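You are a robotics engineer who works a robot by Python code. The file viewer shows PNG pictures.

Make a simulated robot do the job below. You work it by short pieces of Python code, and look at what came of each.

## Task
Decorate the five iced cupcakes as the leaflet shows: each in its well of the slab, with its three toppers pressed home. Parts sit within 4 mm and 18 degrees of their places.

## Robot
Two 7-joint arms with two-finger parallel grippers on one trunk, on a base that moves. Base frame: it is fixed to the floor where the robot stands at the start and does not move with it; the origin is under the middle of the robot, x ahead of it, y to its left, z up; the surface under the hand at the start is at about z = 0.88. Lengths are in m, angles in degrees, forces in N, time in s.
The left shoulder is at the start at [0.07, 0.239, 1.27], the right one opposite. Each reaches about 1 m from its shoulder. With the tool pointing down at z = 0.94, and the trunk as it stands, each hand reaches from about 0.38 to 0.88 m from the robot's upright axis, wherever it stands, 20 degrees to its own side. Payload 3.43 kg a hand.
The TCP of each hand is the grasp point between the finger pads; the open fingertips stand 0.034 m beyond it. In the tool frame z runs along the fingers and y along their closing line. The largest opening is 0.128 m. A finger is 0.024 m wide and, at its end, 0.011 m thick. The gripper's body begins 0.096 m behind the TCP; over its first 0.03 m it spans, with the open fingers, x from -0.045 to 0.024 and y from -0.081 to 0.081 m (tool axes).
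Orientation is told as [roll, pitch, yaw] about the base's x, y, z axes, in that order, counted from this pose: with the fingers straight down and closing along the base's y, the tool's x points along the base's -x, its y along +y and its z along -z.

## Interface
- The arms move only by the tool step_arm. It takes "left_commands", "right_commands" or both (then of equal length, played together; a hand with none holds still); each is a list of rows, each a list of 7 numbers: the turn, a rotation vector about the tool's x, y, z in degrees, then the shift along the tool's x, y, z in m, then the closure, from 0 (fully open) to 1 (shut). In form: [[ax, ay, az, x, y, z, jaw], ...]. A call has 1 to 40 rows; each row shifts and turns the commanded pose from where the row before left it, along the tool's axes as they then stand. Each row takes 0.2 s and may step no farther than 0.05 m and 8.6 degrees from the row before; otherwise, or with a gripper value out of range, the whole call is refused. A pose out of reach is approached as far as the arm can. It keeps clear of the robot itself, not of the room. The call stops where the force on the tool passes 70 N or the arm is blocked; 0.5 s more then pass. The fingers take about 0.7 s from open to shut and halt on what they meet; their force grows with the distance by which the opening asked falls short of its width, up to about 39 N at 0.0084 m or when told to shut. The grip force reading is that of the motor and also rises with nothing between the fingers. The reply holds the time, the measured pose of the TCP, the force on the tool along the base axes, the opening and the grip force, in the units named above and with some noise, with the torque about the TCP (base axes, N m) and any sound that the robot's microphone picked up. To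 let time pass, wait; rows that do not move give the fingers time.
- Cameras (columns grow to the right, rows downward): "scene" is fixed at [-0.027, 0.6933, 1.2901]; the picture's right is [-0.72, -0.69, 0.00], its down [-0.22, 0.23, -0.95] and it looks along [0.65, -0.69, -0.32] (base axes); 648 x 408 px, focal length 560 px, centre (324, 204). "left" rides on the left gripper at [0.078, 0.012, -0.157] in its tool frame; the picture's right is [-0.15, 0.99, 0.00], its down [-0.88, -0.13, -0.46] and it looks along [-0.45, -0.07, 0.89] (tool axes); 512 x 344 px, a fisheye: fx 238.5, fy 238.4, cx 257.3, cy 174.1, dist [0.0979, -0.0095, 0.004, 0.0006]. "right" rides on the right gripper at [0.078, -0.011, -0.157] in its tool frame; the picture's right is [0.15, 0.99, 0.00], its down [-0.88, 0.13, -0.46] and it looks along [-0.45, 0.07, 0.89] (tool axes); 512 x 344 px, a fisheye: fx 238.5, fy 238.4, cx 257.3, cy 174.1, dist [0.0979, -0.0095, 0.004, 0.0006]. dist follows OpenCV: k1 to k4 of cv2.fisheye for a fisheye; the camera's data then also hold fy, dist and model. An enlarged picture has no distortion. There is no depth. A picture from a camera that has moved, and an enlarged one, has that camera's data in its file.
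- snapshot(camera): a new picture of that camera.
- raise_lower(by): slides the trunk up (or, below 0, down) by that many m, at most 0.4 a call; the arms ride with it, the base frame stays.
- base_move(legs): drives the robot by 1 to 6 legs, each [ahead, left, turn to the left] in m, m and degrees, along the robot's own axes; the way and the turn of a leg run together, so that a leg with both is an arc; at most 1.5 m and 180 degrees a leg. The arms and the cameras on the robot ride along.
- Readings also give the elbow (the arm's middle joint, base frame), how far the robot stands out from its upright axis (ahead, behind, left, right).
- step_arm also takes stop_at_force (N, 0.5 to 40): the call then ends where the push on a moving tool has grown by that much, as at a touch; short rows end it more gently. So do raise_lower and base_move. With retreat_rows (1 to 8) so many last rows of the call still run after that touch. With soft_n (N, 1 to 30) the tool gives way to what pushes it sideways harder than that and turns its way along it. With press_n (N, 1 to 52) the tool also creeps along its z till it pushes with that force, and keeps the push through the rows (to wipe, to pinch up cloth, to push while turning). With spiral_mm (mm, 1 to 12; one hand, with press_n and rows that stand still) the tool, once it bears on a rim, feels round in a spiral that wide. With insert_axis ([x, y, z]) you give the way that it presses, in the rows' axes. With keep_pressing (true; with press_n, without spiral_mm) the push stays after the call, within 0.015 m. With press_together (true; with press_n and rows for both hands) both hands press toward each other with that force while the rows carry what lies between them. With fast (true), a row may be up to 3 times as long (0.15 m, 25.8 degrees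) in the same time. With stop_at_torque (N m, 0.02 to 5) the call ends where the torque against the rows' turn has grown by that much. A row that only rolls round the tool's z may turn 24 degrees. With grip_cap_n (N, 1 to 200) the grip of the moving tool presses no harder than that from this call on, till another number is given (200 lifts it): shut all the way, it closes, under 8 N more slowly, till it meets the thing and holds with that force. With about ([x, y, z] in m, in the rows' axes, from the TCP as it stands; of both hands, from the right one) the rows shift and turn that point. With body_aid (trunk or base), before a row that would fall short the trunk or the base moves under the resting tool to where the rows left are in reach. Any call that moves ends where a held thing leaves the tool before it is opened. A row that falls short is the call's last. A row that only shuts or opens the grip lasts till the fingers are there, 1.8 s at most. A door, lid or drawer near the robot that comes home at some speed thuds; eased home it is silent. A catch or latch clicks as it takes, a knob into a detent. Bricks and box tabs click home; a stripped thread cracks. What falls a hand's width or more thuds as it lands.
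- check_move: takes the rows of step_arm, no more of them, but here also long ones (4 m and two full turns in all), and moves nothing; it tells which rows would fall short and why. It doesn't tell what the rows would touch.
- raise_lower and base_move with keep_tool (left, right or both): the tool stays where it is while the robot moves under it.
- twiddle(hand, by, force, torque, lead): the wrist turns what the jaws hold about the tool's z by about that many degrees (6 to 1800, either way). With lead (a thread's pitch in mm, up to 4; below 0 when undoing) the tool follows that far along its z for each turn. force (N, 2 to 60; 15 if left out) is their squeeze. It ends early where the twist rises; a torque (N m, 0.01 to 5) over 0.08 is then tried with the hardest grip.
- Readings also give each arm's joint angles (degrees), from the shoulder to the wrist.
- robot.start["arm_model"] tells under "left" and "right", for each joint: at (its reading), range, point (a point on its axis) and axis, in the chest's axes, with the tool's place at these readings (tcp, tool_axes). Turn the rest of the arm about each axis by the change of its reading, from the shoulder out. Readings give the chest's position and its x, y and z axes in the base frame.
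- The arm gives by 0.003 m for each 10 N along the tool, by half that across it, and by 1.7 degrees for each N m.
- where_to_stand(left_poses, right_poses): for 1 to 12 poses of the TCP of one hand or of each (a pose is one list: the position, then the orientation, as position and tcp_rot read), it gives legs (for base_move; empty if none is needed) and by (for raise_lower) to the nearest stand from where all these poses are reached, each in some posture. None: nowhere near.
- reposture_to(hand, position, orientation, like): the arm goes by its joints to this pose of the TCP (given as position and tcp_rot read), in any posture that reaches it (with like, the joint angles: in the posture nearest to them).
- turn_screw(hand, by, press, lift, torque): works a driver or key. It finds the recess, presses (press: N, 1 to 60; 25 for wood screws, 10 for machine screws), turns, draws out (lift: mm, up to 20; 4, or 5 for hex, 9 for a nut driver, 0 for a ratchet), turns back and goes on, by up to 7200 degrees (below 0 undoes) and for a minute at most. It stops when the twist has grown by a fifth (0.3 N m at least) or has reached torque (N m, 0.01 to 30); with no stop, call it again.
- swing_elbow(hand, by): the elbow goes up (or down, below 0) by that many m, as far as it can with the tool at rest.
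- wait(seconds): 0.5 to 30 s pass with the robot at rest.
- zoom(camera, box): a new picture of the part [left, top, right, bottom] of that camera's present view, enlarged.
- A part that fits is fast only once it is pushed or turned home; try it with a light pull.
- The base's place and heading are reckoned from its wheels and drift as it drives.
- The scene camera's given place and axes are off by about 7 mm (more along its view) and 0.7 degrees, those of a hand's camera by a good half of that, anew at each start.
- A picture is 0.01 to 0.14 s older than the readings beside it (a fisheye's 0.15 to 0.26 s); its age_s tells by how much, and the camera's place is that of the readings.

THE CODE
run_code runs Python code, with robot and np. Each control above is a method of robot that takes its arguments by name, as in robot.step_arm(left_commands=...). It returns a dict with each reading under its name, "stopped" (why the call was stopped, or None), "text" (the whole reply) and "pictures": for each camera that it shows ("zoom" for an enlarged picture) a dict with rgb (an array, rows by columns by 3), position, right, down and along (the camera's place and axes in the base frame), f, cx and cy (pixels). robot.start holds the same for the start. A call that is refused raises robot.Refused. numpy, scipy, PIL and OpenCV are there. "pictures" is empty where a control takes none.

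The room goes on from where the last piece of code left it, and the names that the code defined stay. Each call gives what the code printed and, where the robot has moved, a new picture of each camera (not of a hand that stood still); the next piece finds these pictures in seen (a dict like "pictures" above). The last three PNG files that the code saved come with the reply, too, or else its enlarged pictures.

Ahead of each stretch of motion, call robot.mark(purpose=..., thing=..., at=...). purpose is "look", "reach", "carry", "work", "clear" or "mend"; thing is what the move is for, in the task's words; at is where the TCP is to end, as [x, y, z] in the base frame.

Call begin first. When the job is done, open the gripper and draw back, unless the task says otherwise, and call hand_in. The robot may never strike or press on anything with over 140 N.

Request:
begin()

```text
The code runs in /workdir/runs/start0.
t: 0.0
left_position: [0.658, -0.0304, 1.1655]
left_tcp_rot: [0.1, 0.1, 0.1]
left_contact_force: [-0.3, 0.2, -0.4]
left_ft_torque: [0.02, 0.02, -0.02]
left_finger_gap: 0.1281
left_grip_force: 0.0
left_joint angles: [98.4, 7.5, -82.2, 73.3, -84.5, 100.8, -113.1]
left_elbow: [0.495, 0.2658, 1.338]
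right_position: [0.3927, -0.4578, 1.2143]
right_tcp_rot: [0.1, 0.2, -0.1]
right_contact_force: [0.3, 0.1, 0.4]
right_ft_torque: [-0.01, 0.03, -0.03]
right_finger_gap: 0.1282
right_grip_force: 0.1
right_joint angles: [4.2, 122.1, 3.6, 123.9, 121.2, -78.9, 30.6]
right_elbow: [0.0853, -0.6037, 1.5045]
trunk travel left (down, up): [-0.75, 0.19]
robot x, y, heading: [-0.0004, -0.0001, -0.1]
stands out: [0.709, 0.299, 0.336, 0.692]
chest position: [0.0049, -0.002, 1.2692]
chest axes: [[1.0, 0.0, -0.0035], [0.0, 1.0, 0.0018], [0.0035, -0.0018, 1.0]]
at 0 s; pictures: scene, right, left
```

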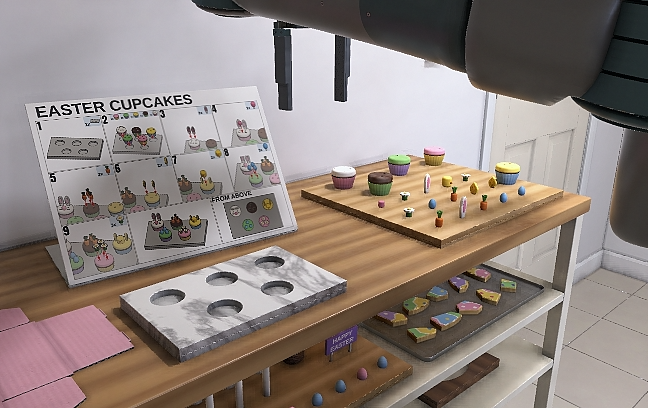

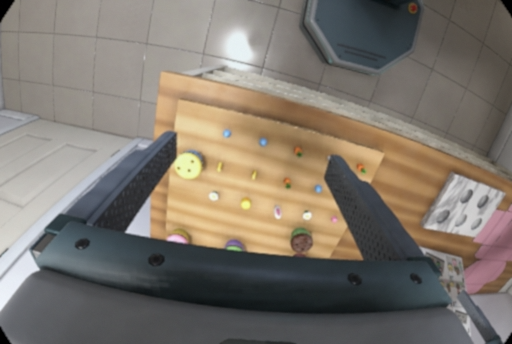

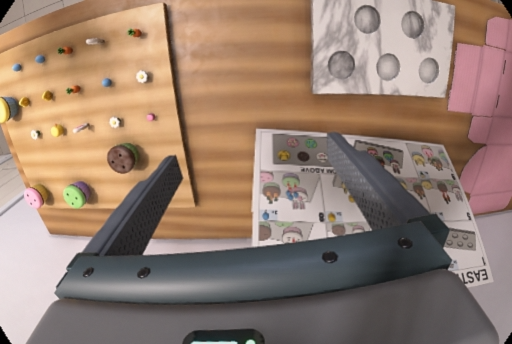

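```python
from PIL import Image
import json
print(robot.start.keys())
for k,v in robot.start['pictures'].items():
    print(k,{a:b for a,b in v.items() if a!='rgb'})
print(robot.start['arm_model'])
def z(cam,box,name):
    r=robot.zoom(camera=cam,box=box)
    p=r['pictures']['zoom']
    Image.fromarray(p['rgb']).save(name)
    print(name,p['rgb'].shape,{a:b for a,b in p.items() if a!='rgb'})
    return p
a=z('scene',[20,80,310,295],'a.png')
b=z('scene',[300,125,570,255],'b.png')
c=z('scene',[110,235,360,370],'c.png')
```

```text
dict_keys(['stopped', 'text', 't', 'left_position', 'left_tcp_rot', 'left_contact_force', 'left_ft_torque', 'left_finger_gap', 'left_grip_force', 'left_joint angles', 'left_elbow', 'right_position', 'right_tcp_rot', 'right_contact_force', 'right_ft_torque', 'right_finger_gap', 'right_grip_force', 'right_joint angles', 'right_elbow', 'trunk travel left (down, up)', 'robot x, y, heading', 'stands out', 'chest position', 'chest axes', 'pictures', 'arm_model'])
scene {'position': array([-0.027 ,  0.6933,  1.2901]), 'right': array([-0.7233, -0.6905,  0.    ]), 'down': array([-0.219 ,  0.2294, -0.9484]), 'along': array([ 0.6549, -0.686 , -0.3172]), 'f': 560.5, 'cx': 324.0, 'cy': 204.0, 'age_s': 0.131}
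right {'position': array([ 0.3149, -0.4706,  1.3713]), 'right': array([-0.1476,  0.9891,  0.002 ]), 'down': array([0.8808, 0.1305, 0.455 ]), 'along': array([ 0.4497,  0.069 , -0.8905]), 'f': 238.5, 'cx': 257.3, 'cy': 174.1, 'fy': 238.4, 'dist': array([ 0.0979, -0.0095,  0.004 ,  0.0006]), 'model': 'fisheye', 'age_s': 0.197}
left {'position': array([ 0.5808, -0.0182,  1.3231]), 'right': array([0.1465, 0.9892, 0.0011]), 'down': array([ 0.8819, -0.1311,  0.4529]), 'along': array([ 0.4481, -0.0655, -0.8916]), 'f': 238.5, 'cx': 257.3, 'cy': 174.1, 'fy': 238.4, 'dist': array([ 0.0979, -0.0095,  0.004 ,  0.0006]), 'model': 'fisheye', 'age_s': 0.226}
{'left': {'at': [98.45, 7.54, -82.18, 73.31, -84.54, 100.8, -113.14], 'range': [[-66.0, 170.0], [-23.0, 147.0], [-147.0, 147.0], [2.0, 144.0], [-164.0, 164.0], [-115.0, 115.0], [-172.0, 172.0]], 'point': [[0.0655, 0.1656, 0.0003], [0.0655, 0.2418, 0.0002], [0.1915, 0.2587, 0.0193], [0.4889, 0.266, 0.069], [0.56, 0.1821, 0.0929], [0.6481, -0.0245, 0.1368], [0.6485, -0.0247, 0.0818]], 'axis': [[0.0, -1.0, 0.0018], [-0.1504, 0.0018, 0.9886], [-0.9801, -0.1315, -0.1488], [0.1666, -0.1367, -0.9765], [-0.3849, 0.9027, -0.1921], [0.9195, 0.393, 0.0044], [-0.006, 0.0027, 1.0]], 'slides': [False, False, False, False, False, False, False], 'tcp': [0.6495, -0.0252, -0.0991], 'tool_axes': [[-1.0, 0.0, -0.006], [0.0, 1.0, -0.0027], [0.006, -0.0027, -1.0]]}, 'right': {'at': [4.18, 122.06, 3.59, 123.88, 121.18, -78.88, 30.63], 'range': [[-66.0, 170.0], [-23.0, 147.0], [-147.0, 147.0], [2.0, 144.0], [-164.0, 164.0], [-115.0, 115.0], [-172.0, 172.0]], 'point': [[0.0655, -0.161, 0.0009], [0.0655, -0.2371, 0.001], [0.0603, -0.3459, 0.0692], [0.0805, -0.5987, 0.2326], [0.1885, -0.5672, 0.229], [0.382, -0.4528, 0.1858], [0.3823, -0.4529, 0.1308]], 'axis':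 [[0.0, -1.0, 0.0018], [-0.9971, -0.0001, -0.0764], [-0.0405, -0.8465, 0.5308], [-0.127, 0.5313, 0.8376], [0.8454, 0.4997, -0.1888], [0.5096, -0.8604, 0.0048], [0.0061, -0.002, -1.0]], 'slides': [False, False, False, False, False, False, False], 'tcp': [0.3834, -0.4533, -0.0502], 'tool_axes': [[-1.0, -0.0002, -0.0061], [-0.0002, 1.0, -0.002], [0.0061, -0.002, -1.0]]}}
a.png (408, 648, 3) {'position': array([-0.027 ,  0.6933,  1.2901]), 'right': array([-0.7233, -0.6905,  0.    ]), 'down': array([-0.219 ,  0.2294, -0.9484]), 'along': array([ 0.6549, -0.686 , -0.3172]), 'f': 1063.6, 'cx': 614.8, 'cy': 235.3, 'age_s': 0.131}
b.png (408, 648, 3) {'position': array([-0.027 ,  0.6933,  1.2901]), 'right': array([-0.7233, -0.6905,  0.    ]), 'down': array([-0.219 ,  0.2294, -0.9484]), 'along': array([ 0.6549, -0.686 , -0.3172]), 'f': 1345.2, 'cx': 57.6, 'cy': 237.6, 'age_s': 0.131}
c.png (408, 648, 3) {'position': array([-0.027 ,  0.6933,  1.2901]), 'right': array([-0.7233, -0.6905,  0.    ]), 'down': array([-0.219 ,  0.2294, -0.9484]), 'along': array([ 0.6549, -0.686 , -0.3172]), 'f': 1452.8, 'cx': 554.7, 'cy': -51.3, 'age_s': 0.131}
at 0 s; pictures: a.png, b.png, c.png
```

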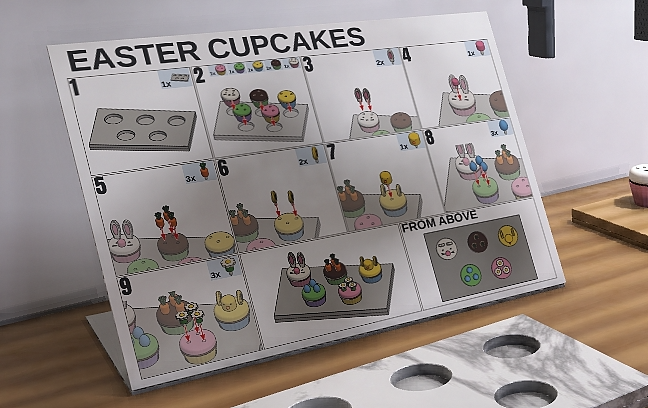

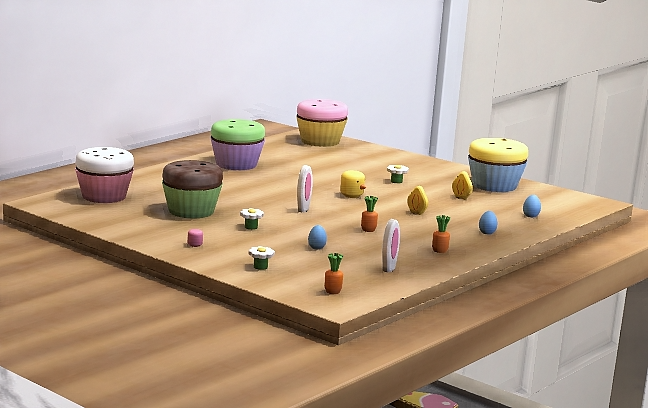

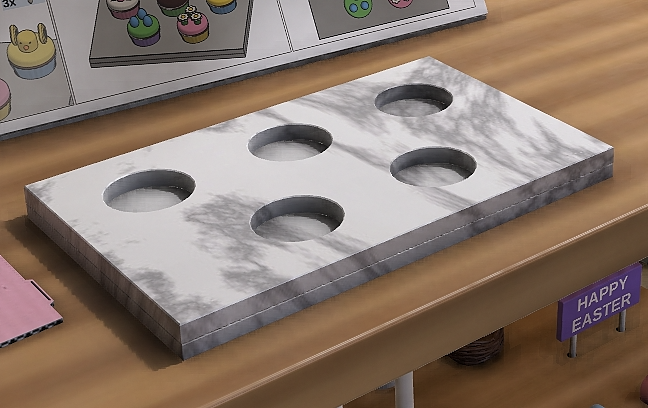

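```python
a=z('scene',[95,103,175,160],'a.png')
b=z('scene',[160,98,265,160],'b.png')
c=z('scene',[205,188,295,248],'c.png')
```

```text
a.png (408, 648, 3) {'position': array([-0.027 ,  0.6933,  1.2901]), 'right': array([-0.7233, -0.6905,  0.    ]), 'down': array([-0.219 ,  0.2294, -0.9484]), 'along': array([ 0.6549, -0.686 , -0.3172]), 'f': 4011.9, 'cx': 1676.8, 'cy': 722.9, 'age_s': 0.131}
b.png (408, 648, 3) {'position': array([-0.027 ,  0.6933,  1.2901]), 'right': array([-0.7233, -0.6905,  0.    ]), 'down': array([-0.219 ,  0.2294, -0.9484]), 'along': array([ 0.6549, -0.686 , -0.3172]), 'f': 3459.0, 'cx': 1012.1, 'cy': 666.9, 'age_s': 0.131}
c.png (408, 648, 3) {'position': array([-0.027 ,  0.6933,  1.2901]), 'right': array([-0.7233, -0.6905,  0.    ]), 'down': array([-0.219 ,  0.2294, -0.9484]), 'along': array([ 0.6549, -0.686 , -0.3172]), 'f': 3811.3, 'cx': 827.2, 'cy': 108.8, 'age_s': 0.131}
at 0 s; pictures: a.png, b.png, c.png
```

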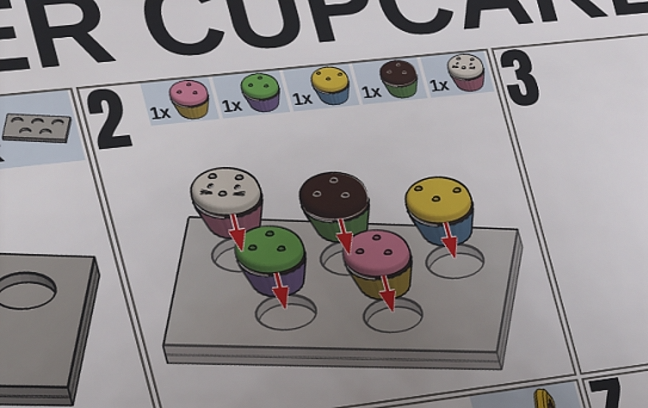

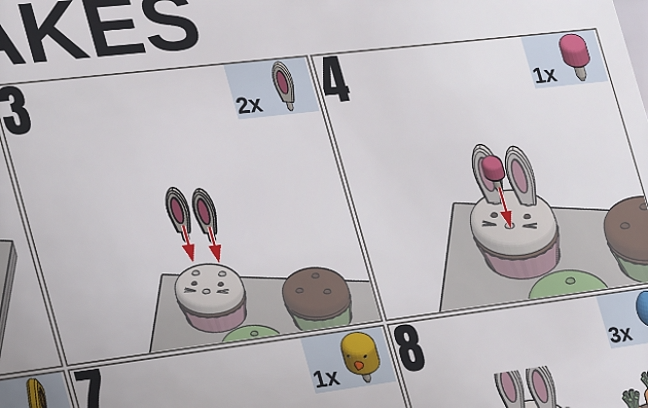

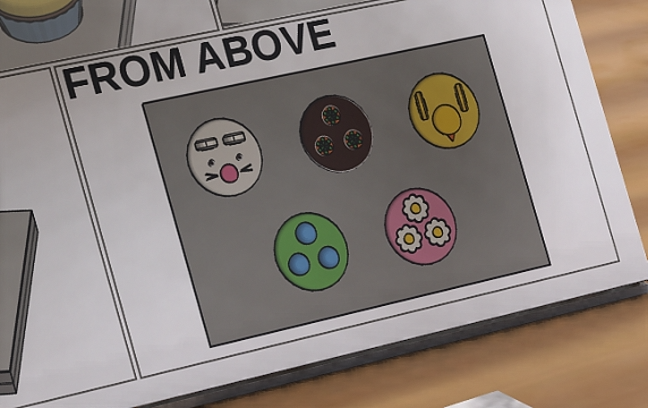

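```python
a=z('scene',[42,155,175,228],'a.png')
b=z('scene',[165,138,285,208],'b.png')
c=z('scene',[55,200,215,288],'c.png')
```

```text
a.png (408, 648, 3) {'position': array([-0.027 ,  0.6933,  1.2901]), 'right': array([-0.7233, -0.6905,  0.    ]), 'down': array([-0.219 ,  0.2294, -0.9484]), 'along': array([ 0.6549, -0.686 , -0.3172]), 'f': 2730.8, 'cx': 1374.0, 'cy': 264.9, 'age_s': 0.131}
b.png (408, 648, 3) {'position': array([-0.027 ,  0.6933,  1.2901]), 'right': array([-0.7233, -0.6905,  0.    ]), 'down': array([-0.219 ,  0.2294, -0.9484]), 'along': array([ 0.6549, -0.686 , -0.3172]), 'f': 3026.6, 'cx': 858.6, 'cy': 371.4, 'age_s': 0.131}
c.png (408, 648, 3) {'position': array([-0.027 ,  0.6933,  1.2901]), 'right': array([-0.7233, -0.6905,  0.    ]), 'down': array([-0.219 ,  0.2294, -0.9484]), 'along': array([ 0.6549, -0.686 , -0.3172]), 'f': 2270.0, 'cx': 1089.4, 'cy': 42.0, 'age_s': 0.131}
at 0 s; pictures: a.png, b.png, c.png
```

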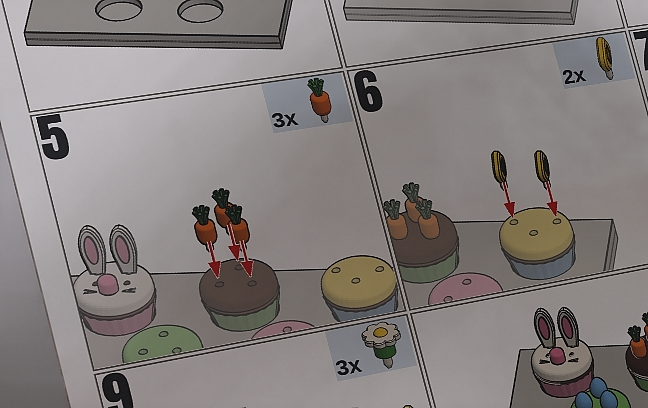

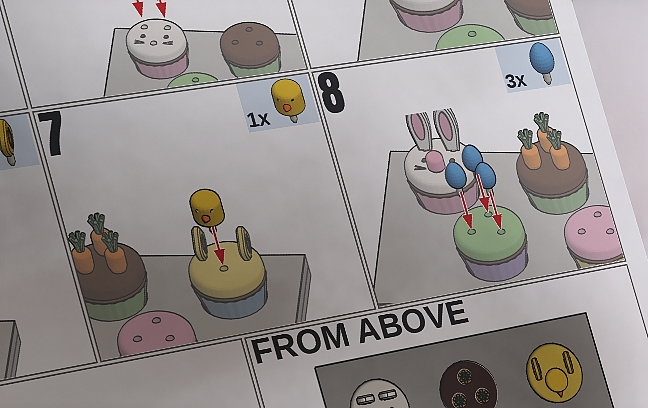

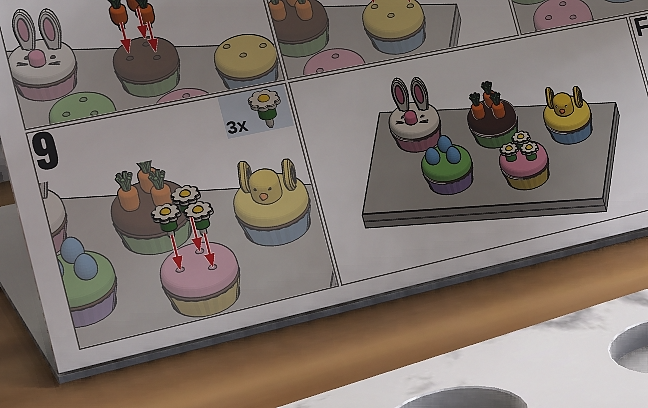

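```python
a=z('left',[0,0,200,220],'a.png')
b=z('left',[300,0,470,110],'b.png')
c=z('right',[160,100,390,270],'c.png')
```

```text
a.png (512, 512, 3) {'position': array([ 0.5808, -0.0182,  1.3231]), 'right': array([0.1465, 0.9892, 0.0011]), 'down': array([ 0.8819, -0.1311,  0.4529]), 'along': array([ 0.4481, -0.0655, -0.8916]), 'f': 211.6, 'cx': 453.6, 'cy': 453.6, 'age_s': 0.226}
b.png (512, 512, 3) {'position': array([ 0.5808, -0.0182,  1.3231]), 'right': array([0.1465, 0.9892, 0.0011]), 'down': array([ 0.8819, -0.1311,  0.4529]), 'along': array([ 0.4481, -0.0655, -0.8916]), 'f': 443.9, 'cx': -81.6, 'cy': 559.9, 'age_s': 0.226}
c.png (512, 512, 3) {'position': array([ 0.3149, -0.4706,  1.3713]), 'right': array([-0.1476,  0.9891,  0.002 ]), 'down': array([0.8808, 0.1305, 0.455 ]), 'along': array([ 0.4497,  0.069 , -0.8905]), 'f': 478.0, 'cx': 211.5, 'cy': 229.6, 'age_s': 0.197}
at 0 s; pictures: a.png, b.png, c.png
```

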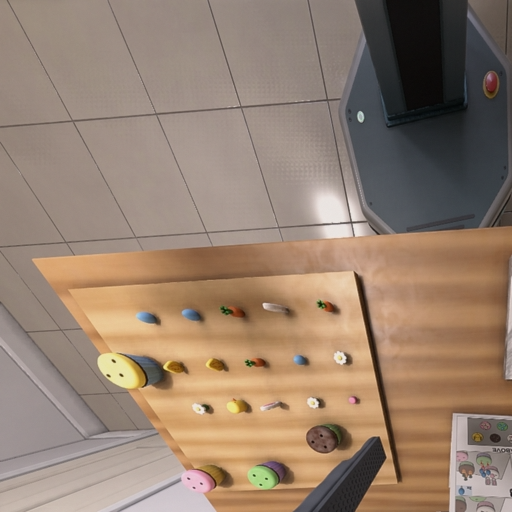

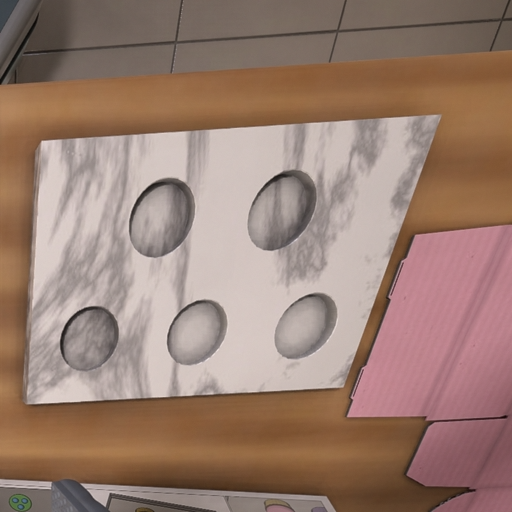

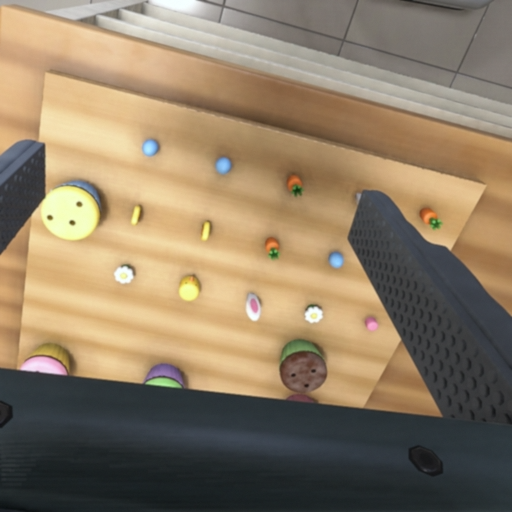

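```python
import cv2, pickle
from scipy.spatial.transform import Rotation as Rot
from scipy.optimize import least_squares
from PIL import ImageDraw
np.set_printoptions(precision=4,suppress=True,linewidth=160)
def camR(p):
    R=np.array([p['right'],p['down'],p['along']],float).T
    u,_,vt=np.linalg.svd(R); return u@vt
def proj(p,X):
    X=np.asarray(X,float); c=(X-p['position'])@camR(p)
    if p.get('model')=='fisheye':
        r=np.hypot(c[...,0],c[...,1]); th=np.arctan2(r,c[...,2]); k=p['dist']
        td=th*(1+k[0]*th**2+k[1]*th**4+k[2]*th**6+k[3]*th**8); s=td/np.maximum(r,1e-9)
        return np.stack([p['f']*c[...,0]*s+p['cx'],p['fy']*c[...,1]*s+p['cy']],-1)
    return np.stack([p['f']*c[...,0]/c[...,2]+p['cx'],p['f']*c[...,1]/c[...,2]+p['cy']],-1)
def ray(p,uv):
    uv=np.asarray(uv,float)
    x=(uv[...,0]-p['cx'])/p['f']; y=(uv[...,1]-p['cy'])/p.get('fy',p['f'])
    if p.get('model')=='fisheye':
        td=np.hypot(x,y); th=td.copy(); k=p['dist']
        for _ in range(20): th=td/(1+k[0]*th**2+k[1]*th**4+k[2]*th**6+k[3]*th**8)
        s=np.sin(th)/np.maximum(td,1e-9); d=np.stack([x*s,y*s,np.cos(th)],-1)
    else: d=np.stack([x,y,np.ones_like(x)],-1)
    d=d@camR(p).T
    return d/np.linalg.norm(d,axis=-1,keepdims=True)
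def onz(p,uv,zz):
    d=ray(p,uv); t=(zz-p['position'][2])/d[...,2]
    return p['position']+d*np.asarray(t)[...,None]
def tri(obs):
    A=np.zeros((3,3));b=np.zeros(3)
    for p,uv in obs:
        d=ray(p,uv);M=np.eye(3)-np.outer(d,d);A+=M;b+=M@p['position']
    X=np.linalg.solve(A,b)
    e=[np.linalg.norm(np.cross(X-p['position'],ray(p,uv))) for p,uv in obs]
    return X,np.array(e)
S0=robot.start['pictures']
sB=robot.zoom(camera='scene',box=[300,125,570,255])['pictures']['zoom']
sS=robot.zoom(camera='scene',box=[110,235,360,370])['pictures']['zoom']
lB,lS,rB=a,b,c
print('slab')
for s,l in [((24,186),(345,387)),((428,57),(28,404)),((613,147),(42,141)),((181,324),(441,115)),((149,191),(306,326)),((290,142),(197,332)),((414,100),(90,338)),((296,218),(282,210)),((433,166),(162,217))]:
    print(tri([(sS,s),(lS,l)]))
print('board')
print(tri([(sB,(340,324)),(lB,(353,271)),(rB,(486,184))]))
print(tri([(sB,(632,206)),(lB,(69,289)),(rB,(45,72))]))
print(tri([(sB,(195,232)),(lB,(352,400)),(rB,(372,325))]))
print(tri([(sB,(261,250)),(lB,(340,358))]))
print(tri([(sB,(252,212)),(lB,(313,403)),(rB,(314,315))]))
print(tri([(sB,(397,167)),(lB,(198,409)),(rB,(124,275))]))
print(tri([(sB,(498,143)),(lB,(120,371)),(rB,(70,213))]))
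print(tri([(sB,(193,166)),(lB,(322,439)),(rB,(303,372))]))
```

```text
slab
(array([0.6858, 0.365 , 0.8994]), array([0.0106, 0.0106]))
(array([0.6603, 0.0809, 0.9019]), array([0.0127, 0.0127]))
(array([0.4802, 0.0954, 0.904 ]), array([0.0113, 0.0113]))
(array([0.5039, 0.3792, 0.9003]), array([0.0102, 0.0102]))
(array([0.6302, 0.3183, 0.8994]), array([0.0113, 0.0113]))
(array([0.6221, 0.2262, 0.9006]), array([0.0121, 0.0121]))
(array([0.6137, 0.1349, 0.9022]), array([0.0122, 0.0122]))
(array([0.5454, 0.2793, 0.9008]), array([0.0118, 0.0118]))
(array([0.5373, 0.1871, 0.9023]), array([0.0119, 0.0119]))
board
(array([ 0.4628, -0.1514,  0.9021]), array([0.0139, 0.0086, 0.007 ]))
(array([ 0.4185, -0.6068,  0.9052]), array([0.0166, 0.0063, 0.0113]))
(array([ 0.6532, -0.2191,  0.9127]), array([0.0169, 0.0111, 0.0075]))
(array([ 0.5785, -0.2039,  0.9258]), array([0.0114, 0.0114]))
(array([ 0.6463, -0.2937,  0.9166]), array([0.0161, 0.0101, 0.0077]))
(array([ 0.6243, -0.5181,  0.9189]), array([0.0183, 0.0092, 0.0106]))
(array([ 0.543 , -0.5706,  0.9478]), array([0.0187, 0.0068, 0.0131]))
(array([ 0.7138, -0.2931,  0.9427]), array([0.0192, 0.011 , 0.01  ]))
at 0 s; pictures: 014_zoom.png, 015_zoom.png
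```

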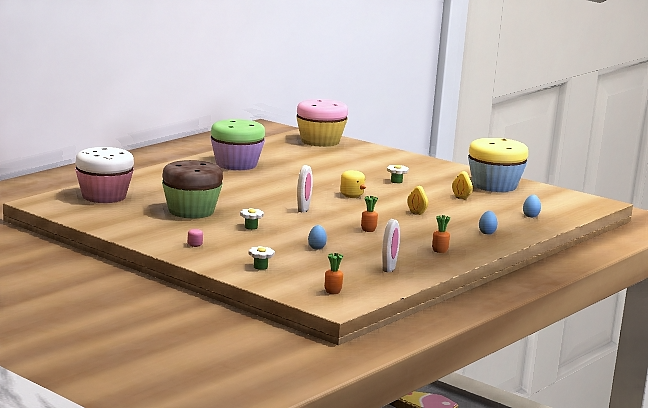

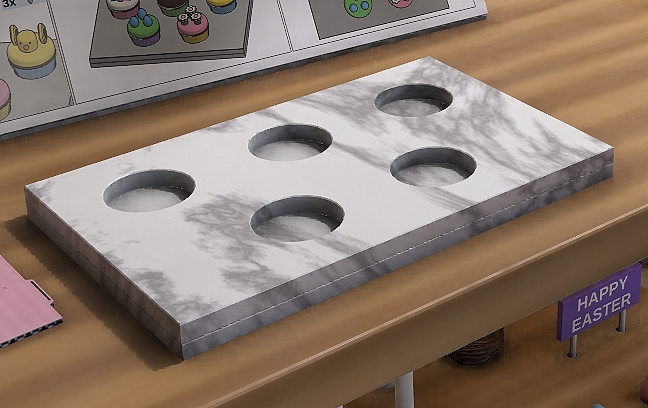

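```python
def zm(cam,box): return robot.zoom(camera=cam,box=[float(x) for x in box])['pictures']['zoom']
def toolR(rpy): return Rot.from_euler('xyz',rpy,degrees=True).as_matrix()@np.diag([-1.,1,-1])
st=robot.start
def tw(r,h,P): return np.array(r[h+'_position'])+np.asarray(P)@toolR(r[h+'_tcp_rot']).T
def draw(p,pts,name,scale=1,col=(255,0,0),lines=None):
    im=Image.fromarray(p['rgb']).resize((p['rgb'].shape[1]*scale,p['rgb'].shape[0]*scale),Image.LANCZOS); d=ImageDraw.Draw(im)
    for X in pts:
        u,v=(proj(p,X)+0.0)*scale
        d.line([u-4,v,u+4,v],fill=col); d.line([u,v-4,u,v+4],fill=col)
    if name: im.save(name)
    return im
f1=zm('left',[125,135,215,225]); f2=zm('left',[305,110,395,200])
pts=[tw(st,'left',[x,y,zz]) for x in(-.012,.012) for y in (-.064,.064,-.075,.075) for zz in (0.034,0)]
draw(f1,pts,'a.png',2);draw(f2,pts,'b.png',2)
s=zm('scene',[250,10,380,120]); draw(s,pts,'c.png',2)
```

```text
at 0 s; pictures: a.png, b.png, c.png
```

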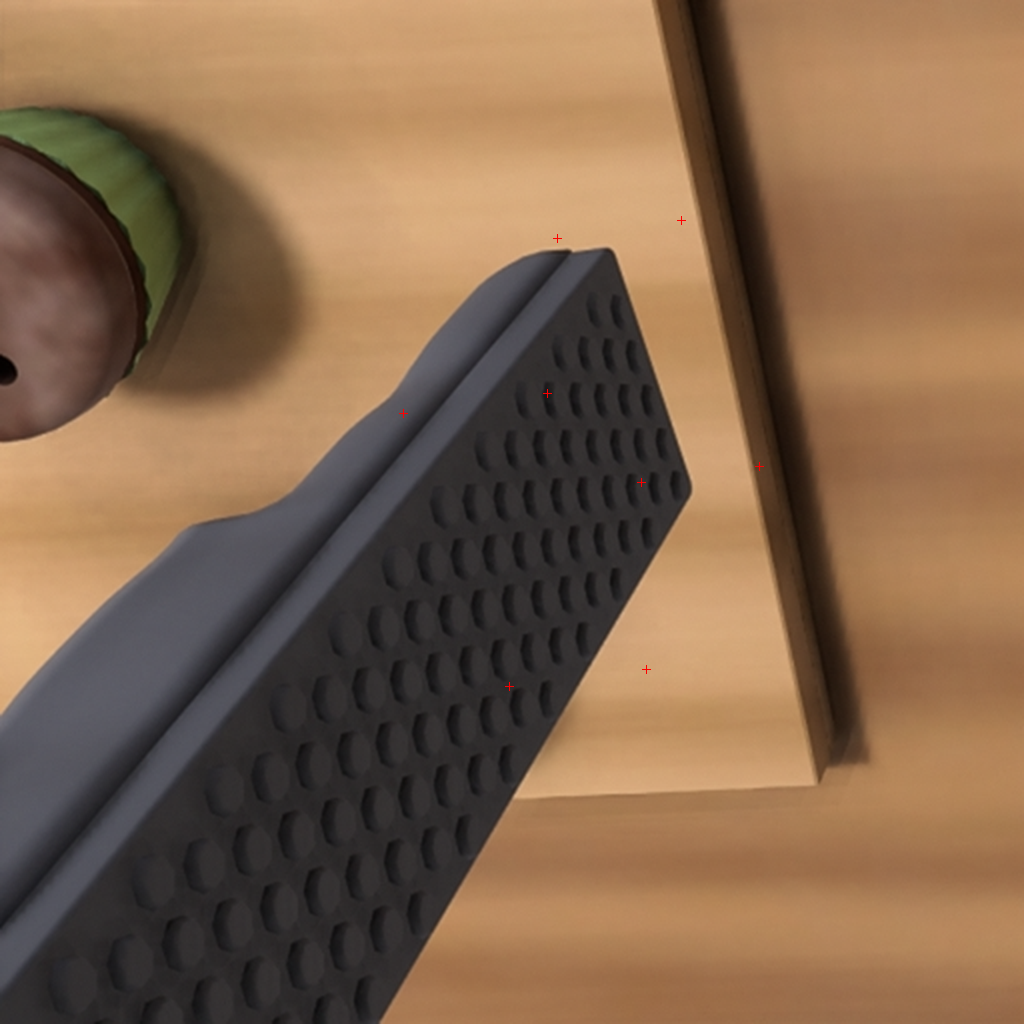

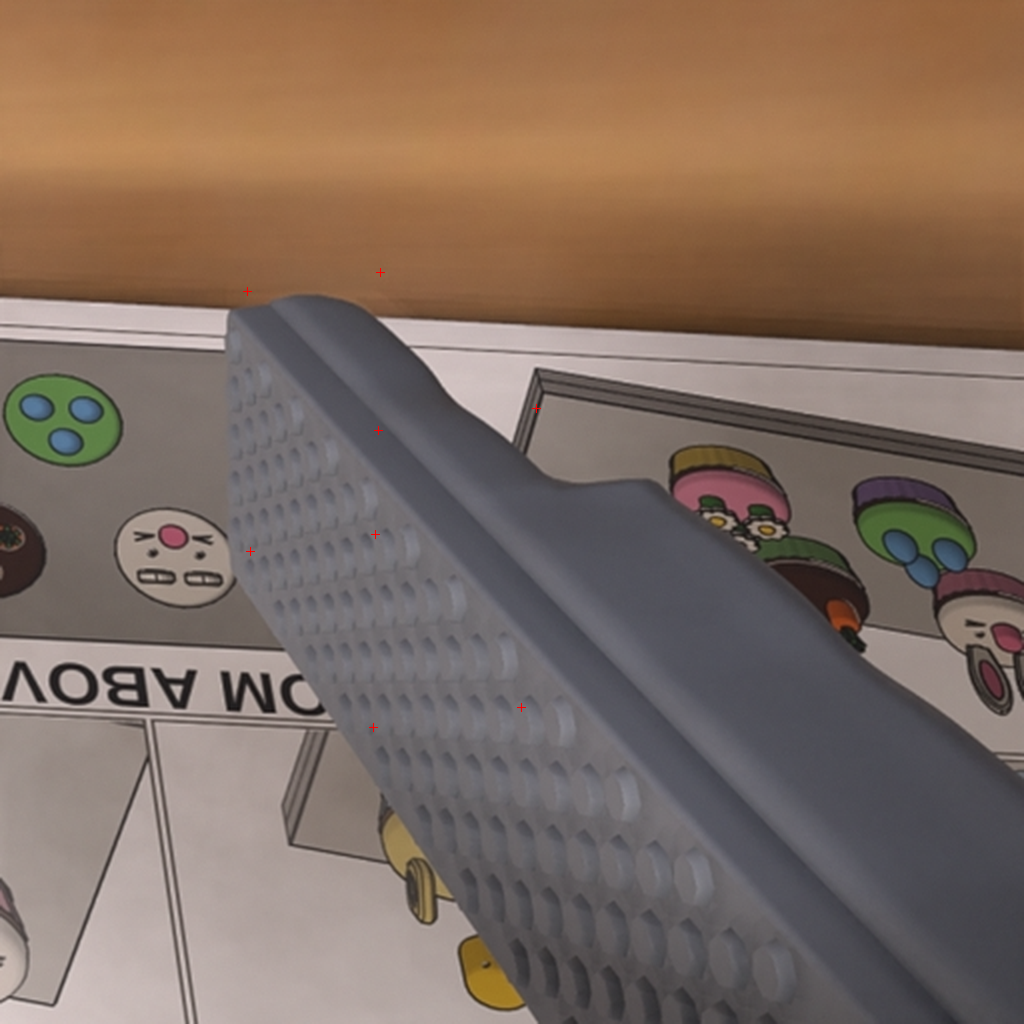

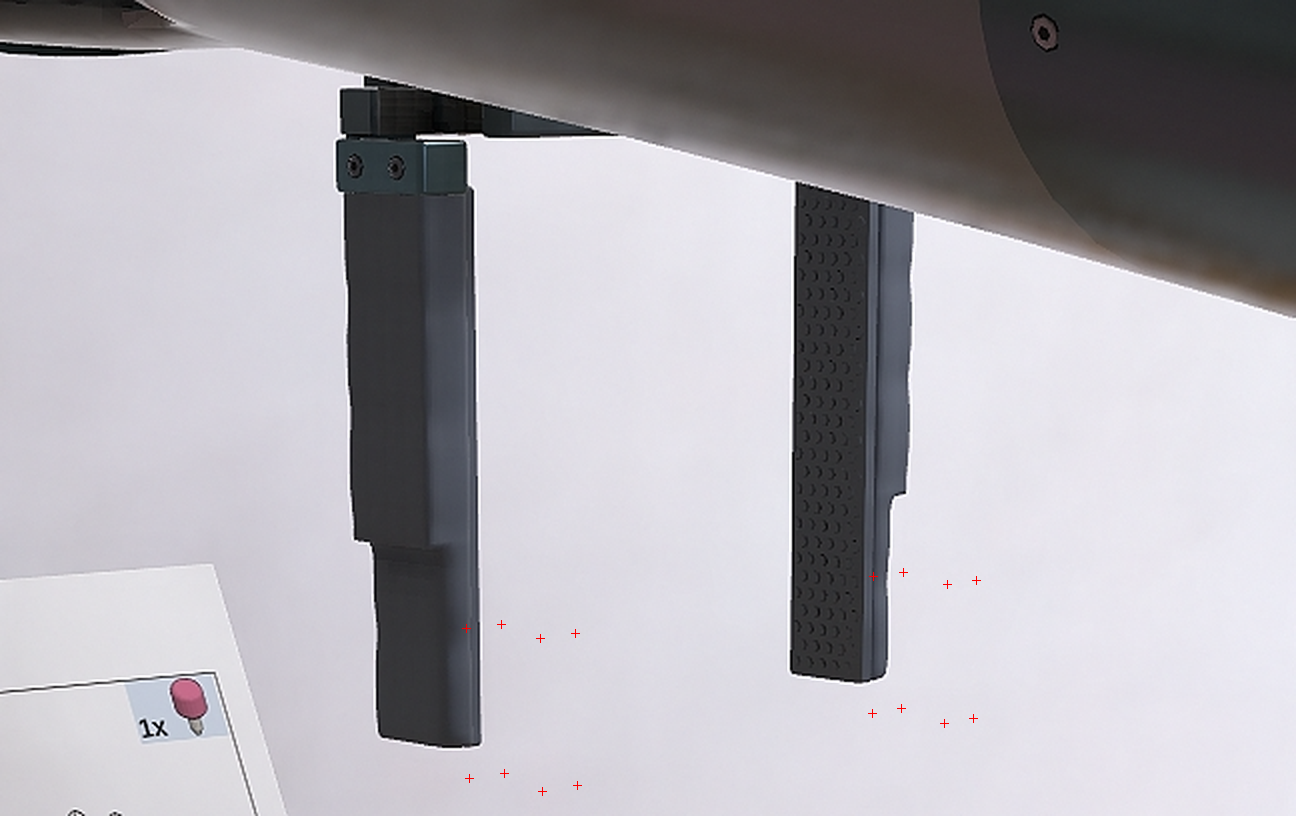

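```python
fa=zm('scene',[205,188,295,248])
src=np.float32([[143,102],[484,35],[551,264],[210,346]])
W,H=1140,720
Hm=cv2.getPerspectiveTransform(src,np.float32([[0,0],[W,0],[W,H],[0,H]]))
Image.fromarray(cv2.warpPerspective(fa['rgb'],Hm,(W,H),flags=cv2.INTER_CUBIC)).save('a.png')
p=zm('scene',[135,208,215,255]); Image.fromarray(p['rgb']).resize((1296,816),Image.LANCZOS).save('b.png')
p=zm('left',[260,110,345,195]); Image.fromarray(p['rgb']).rotate(180).resize((1024,1024),Image.LANCZOS).save('c.png')
```

```text
at 0 s; pictures: a.png, b.png, c.png
```

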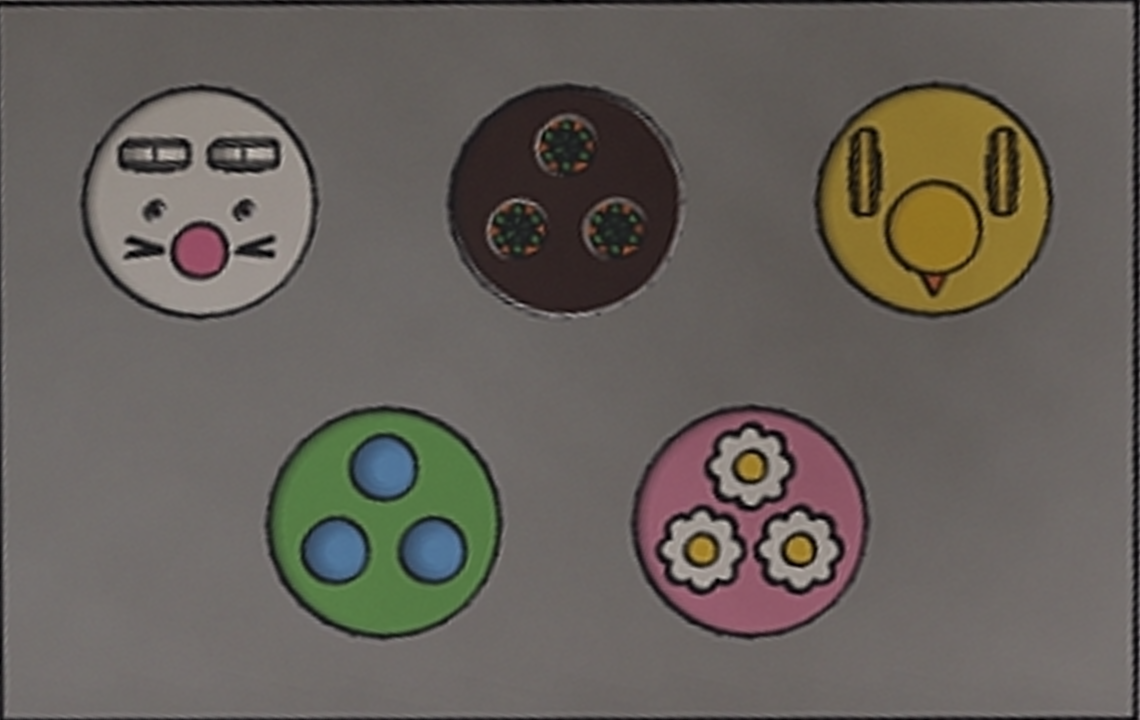

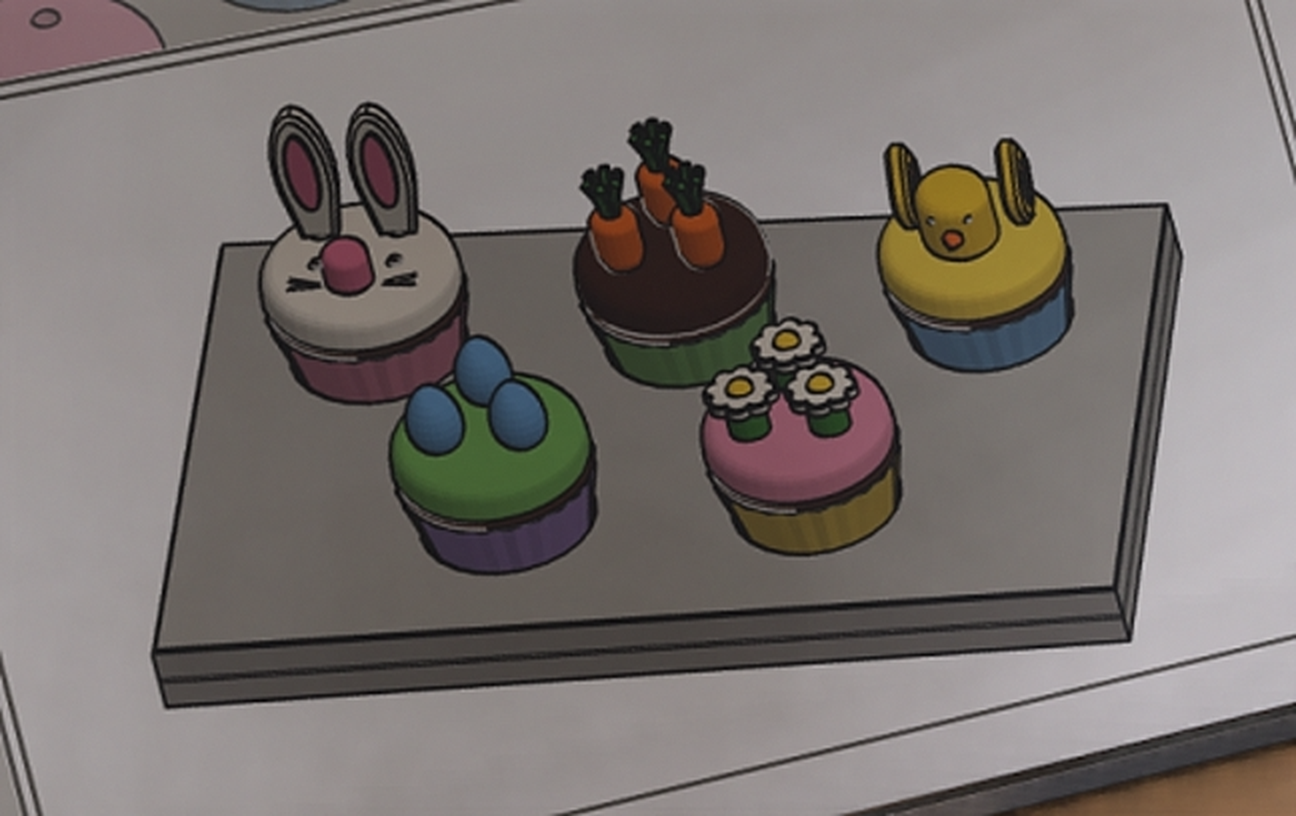

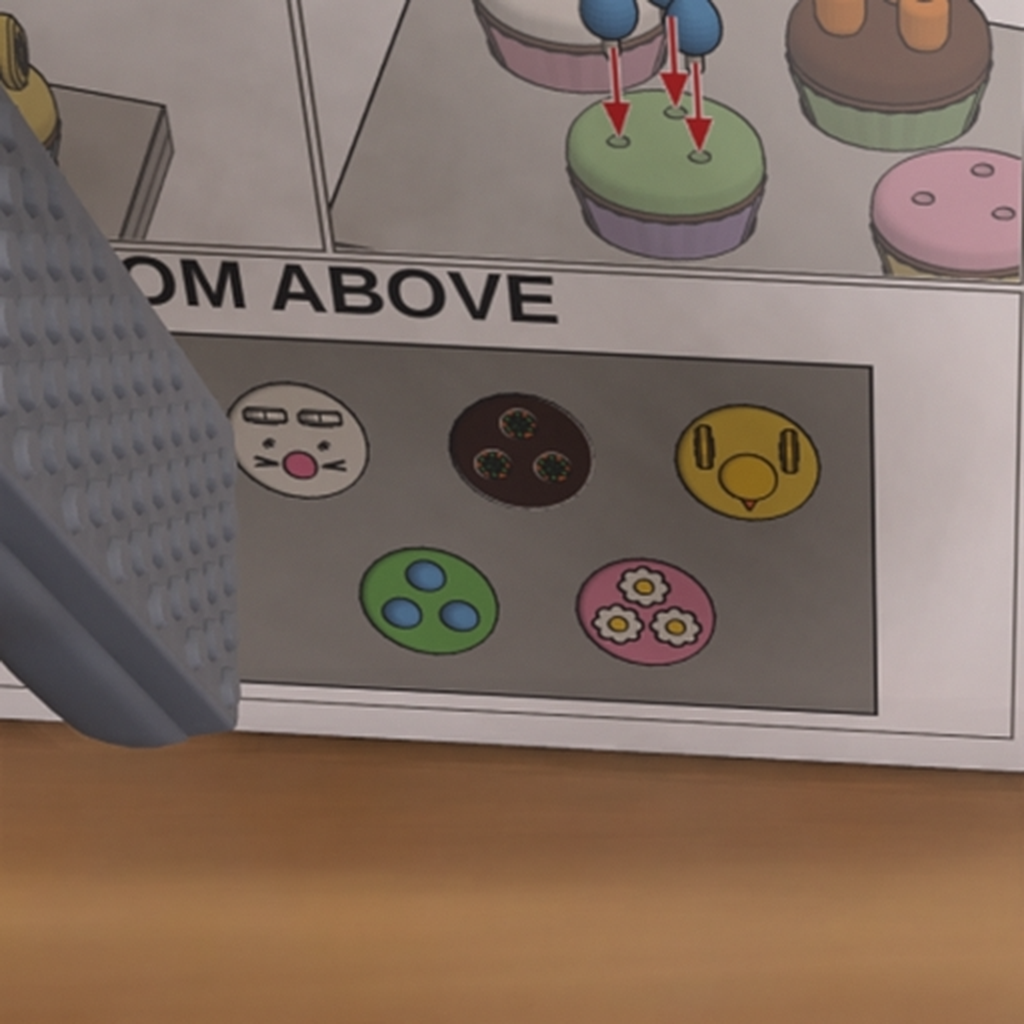

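```python
sT1=zm('scene',[370,165,478,250]); sT2=zm('scene',[425,150,533,218]); sT3=zm('scene',[322,140,452,205])
for p,n in((sT1,'a.png'),(sT2,'b.png'),(sT3,'c.png')): Image.fromarray(p['rgb']).resize((1296,816),Image.LANCZOS).save(n)
```

```text
at 0 s; pictures: a.png, b.png, c.png
```

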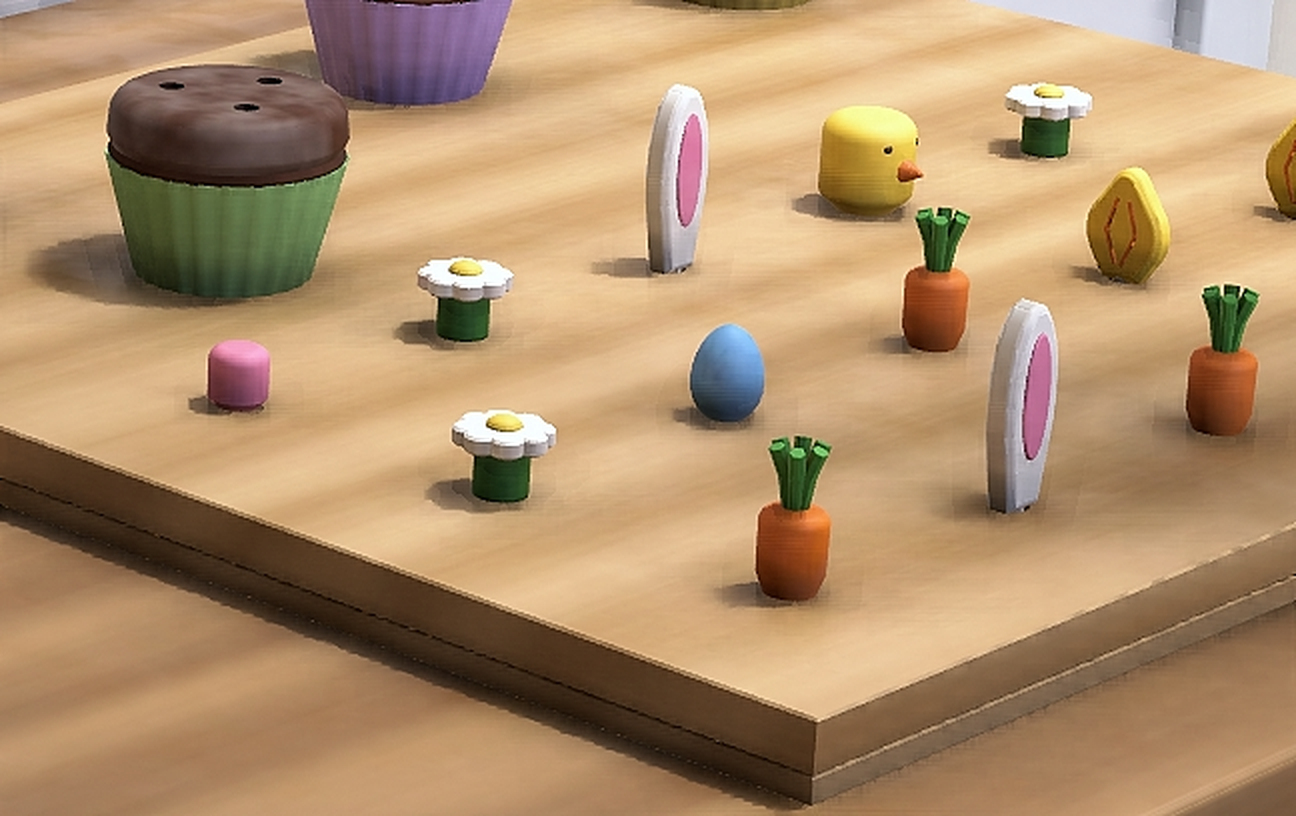

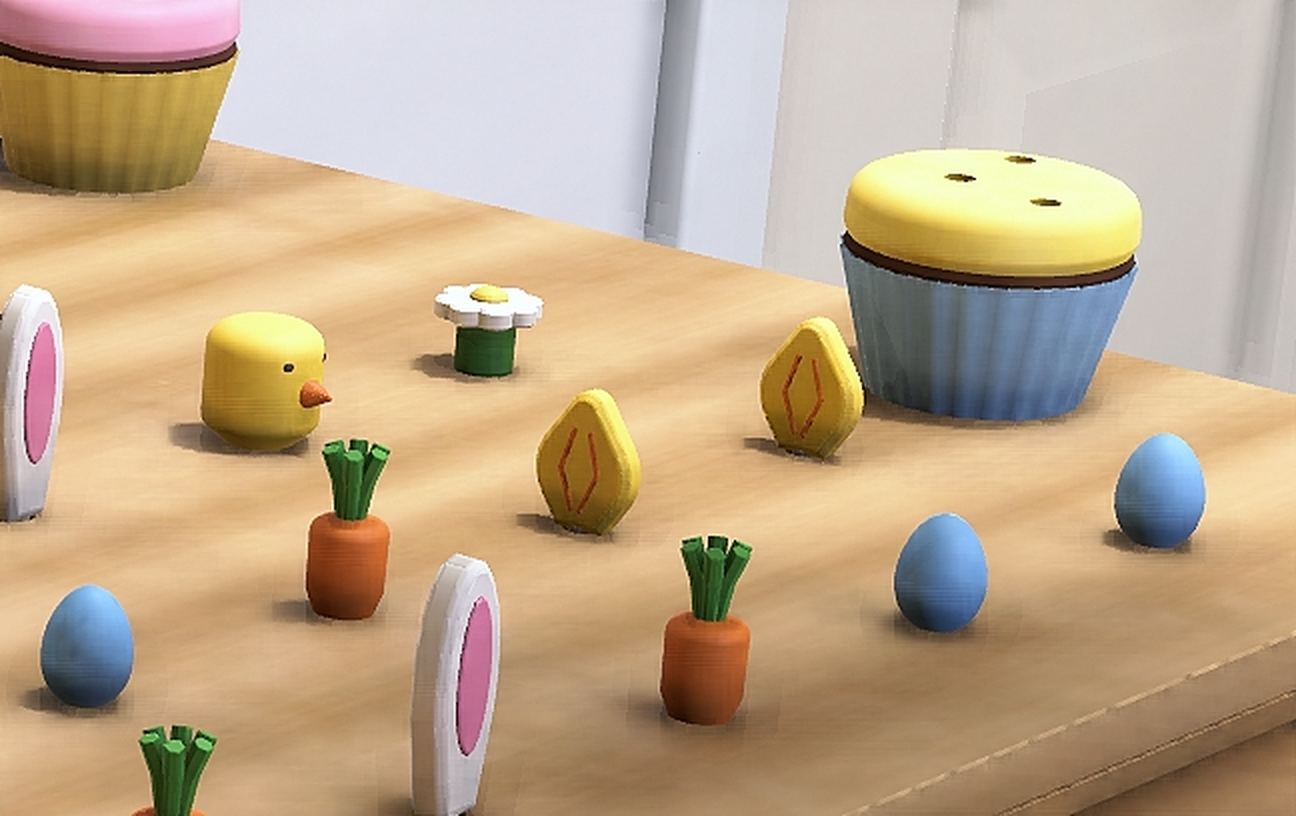

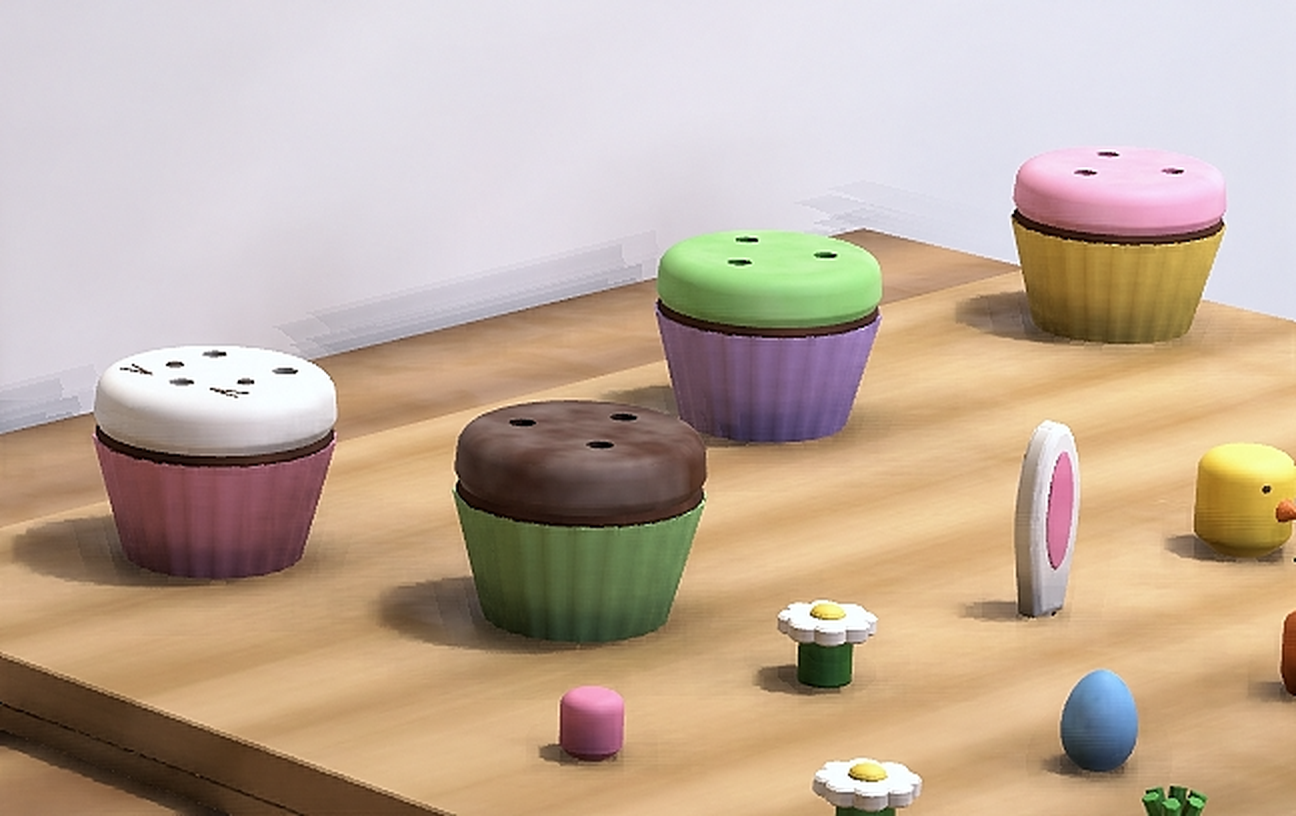

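```python
def zat(cam,base,X,half=43):
    u,v=proj(base,X)
    Wd,Hd=base['rgb'].shape[1],base['rgb'].shape[0]
    hx=half; hy=half if cam!='scene' else half*408/648
    l=np.clip(u-hx,0,Wd-2*hx); t=np.clip(v-hy,0,Hd-2*hy)
    return zm(cam,[l,t,l+2*hx,t+2*hy])
def mosaic(ps,name,cols=2,scale=1):
    ims=[p if isinstance(p,Image.Image) else Image.fromarray(p['rgb'] if isinstance(p,dict) else p) for p in ps]
    w=max(i.size[0] for i in ims);h=max(i.size[1] for i in ims)
    M=Image.new('RGB',(w*cols,h*((len(ims)+cols-1)//cols)))
    for k,i in enumerate(ims): M.paste(i,((k%cols)*w,(k//cols)*h))
    if scale!=1: M=M.resize((int(M.size[0]*scale),int(M.size[1]*scale)),Image.LANCZOS)
    M.save(name)
L1=[zm('left',b) for b in ([0,60,86,146],[15,150,101,236],[80,105,166,191],[100,0,186,86],[300,25,386,111],[380,25,466,111])]
mosaic(L1,'a.png',3)
R1=[zm('right',b) for b in ([155,95,241,181],[255,180,341,266],[310,120,396,206],[170,175,256,261],[415,165,511,261],[230,120,316,206])]
mosaic(R1,'b.png',3)
```

```text
at 0 s; pictures: a.png, b.png
```

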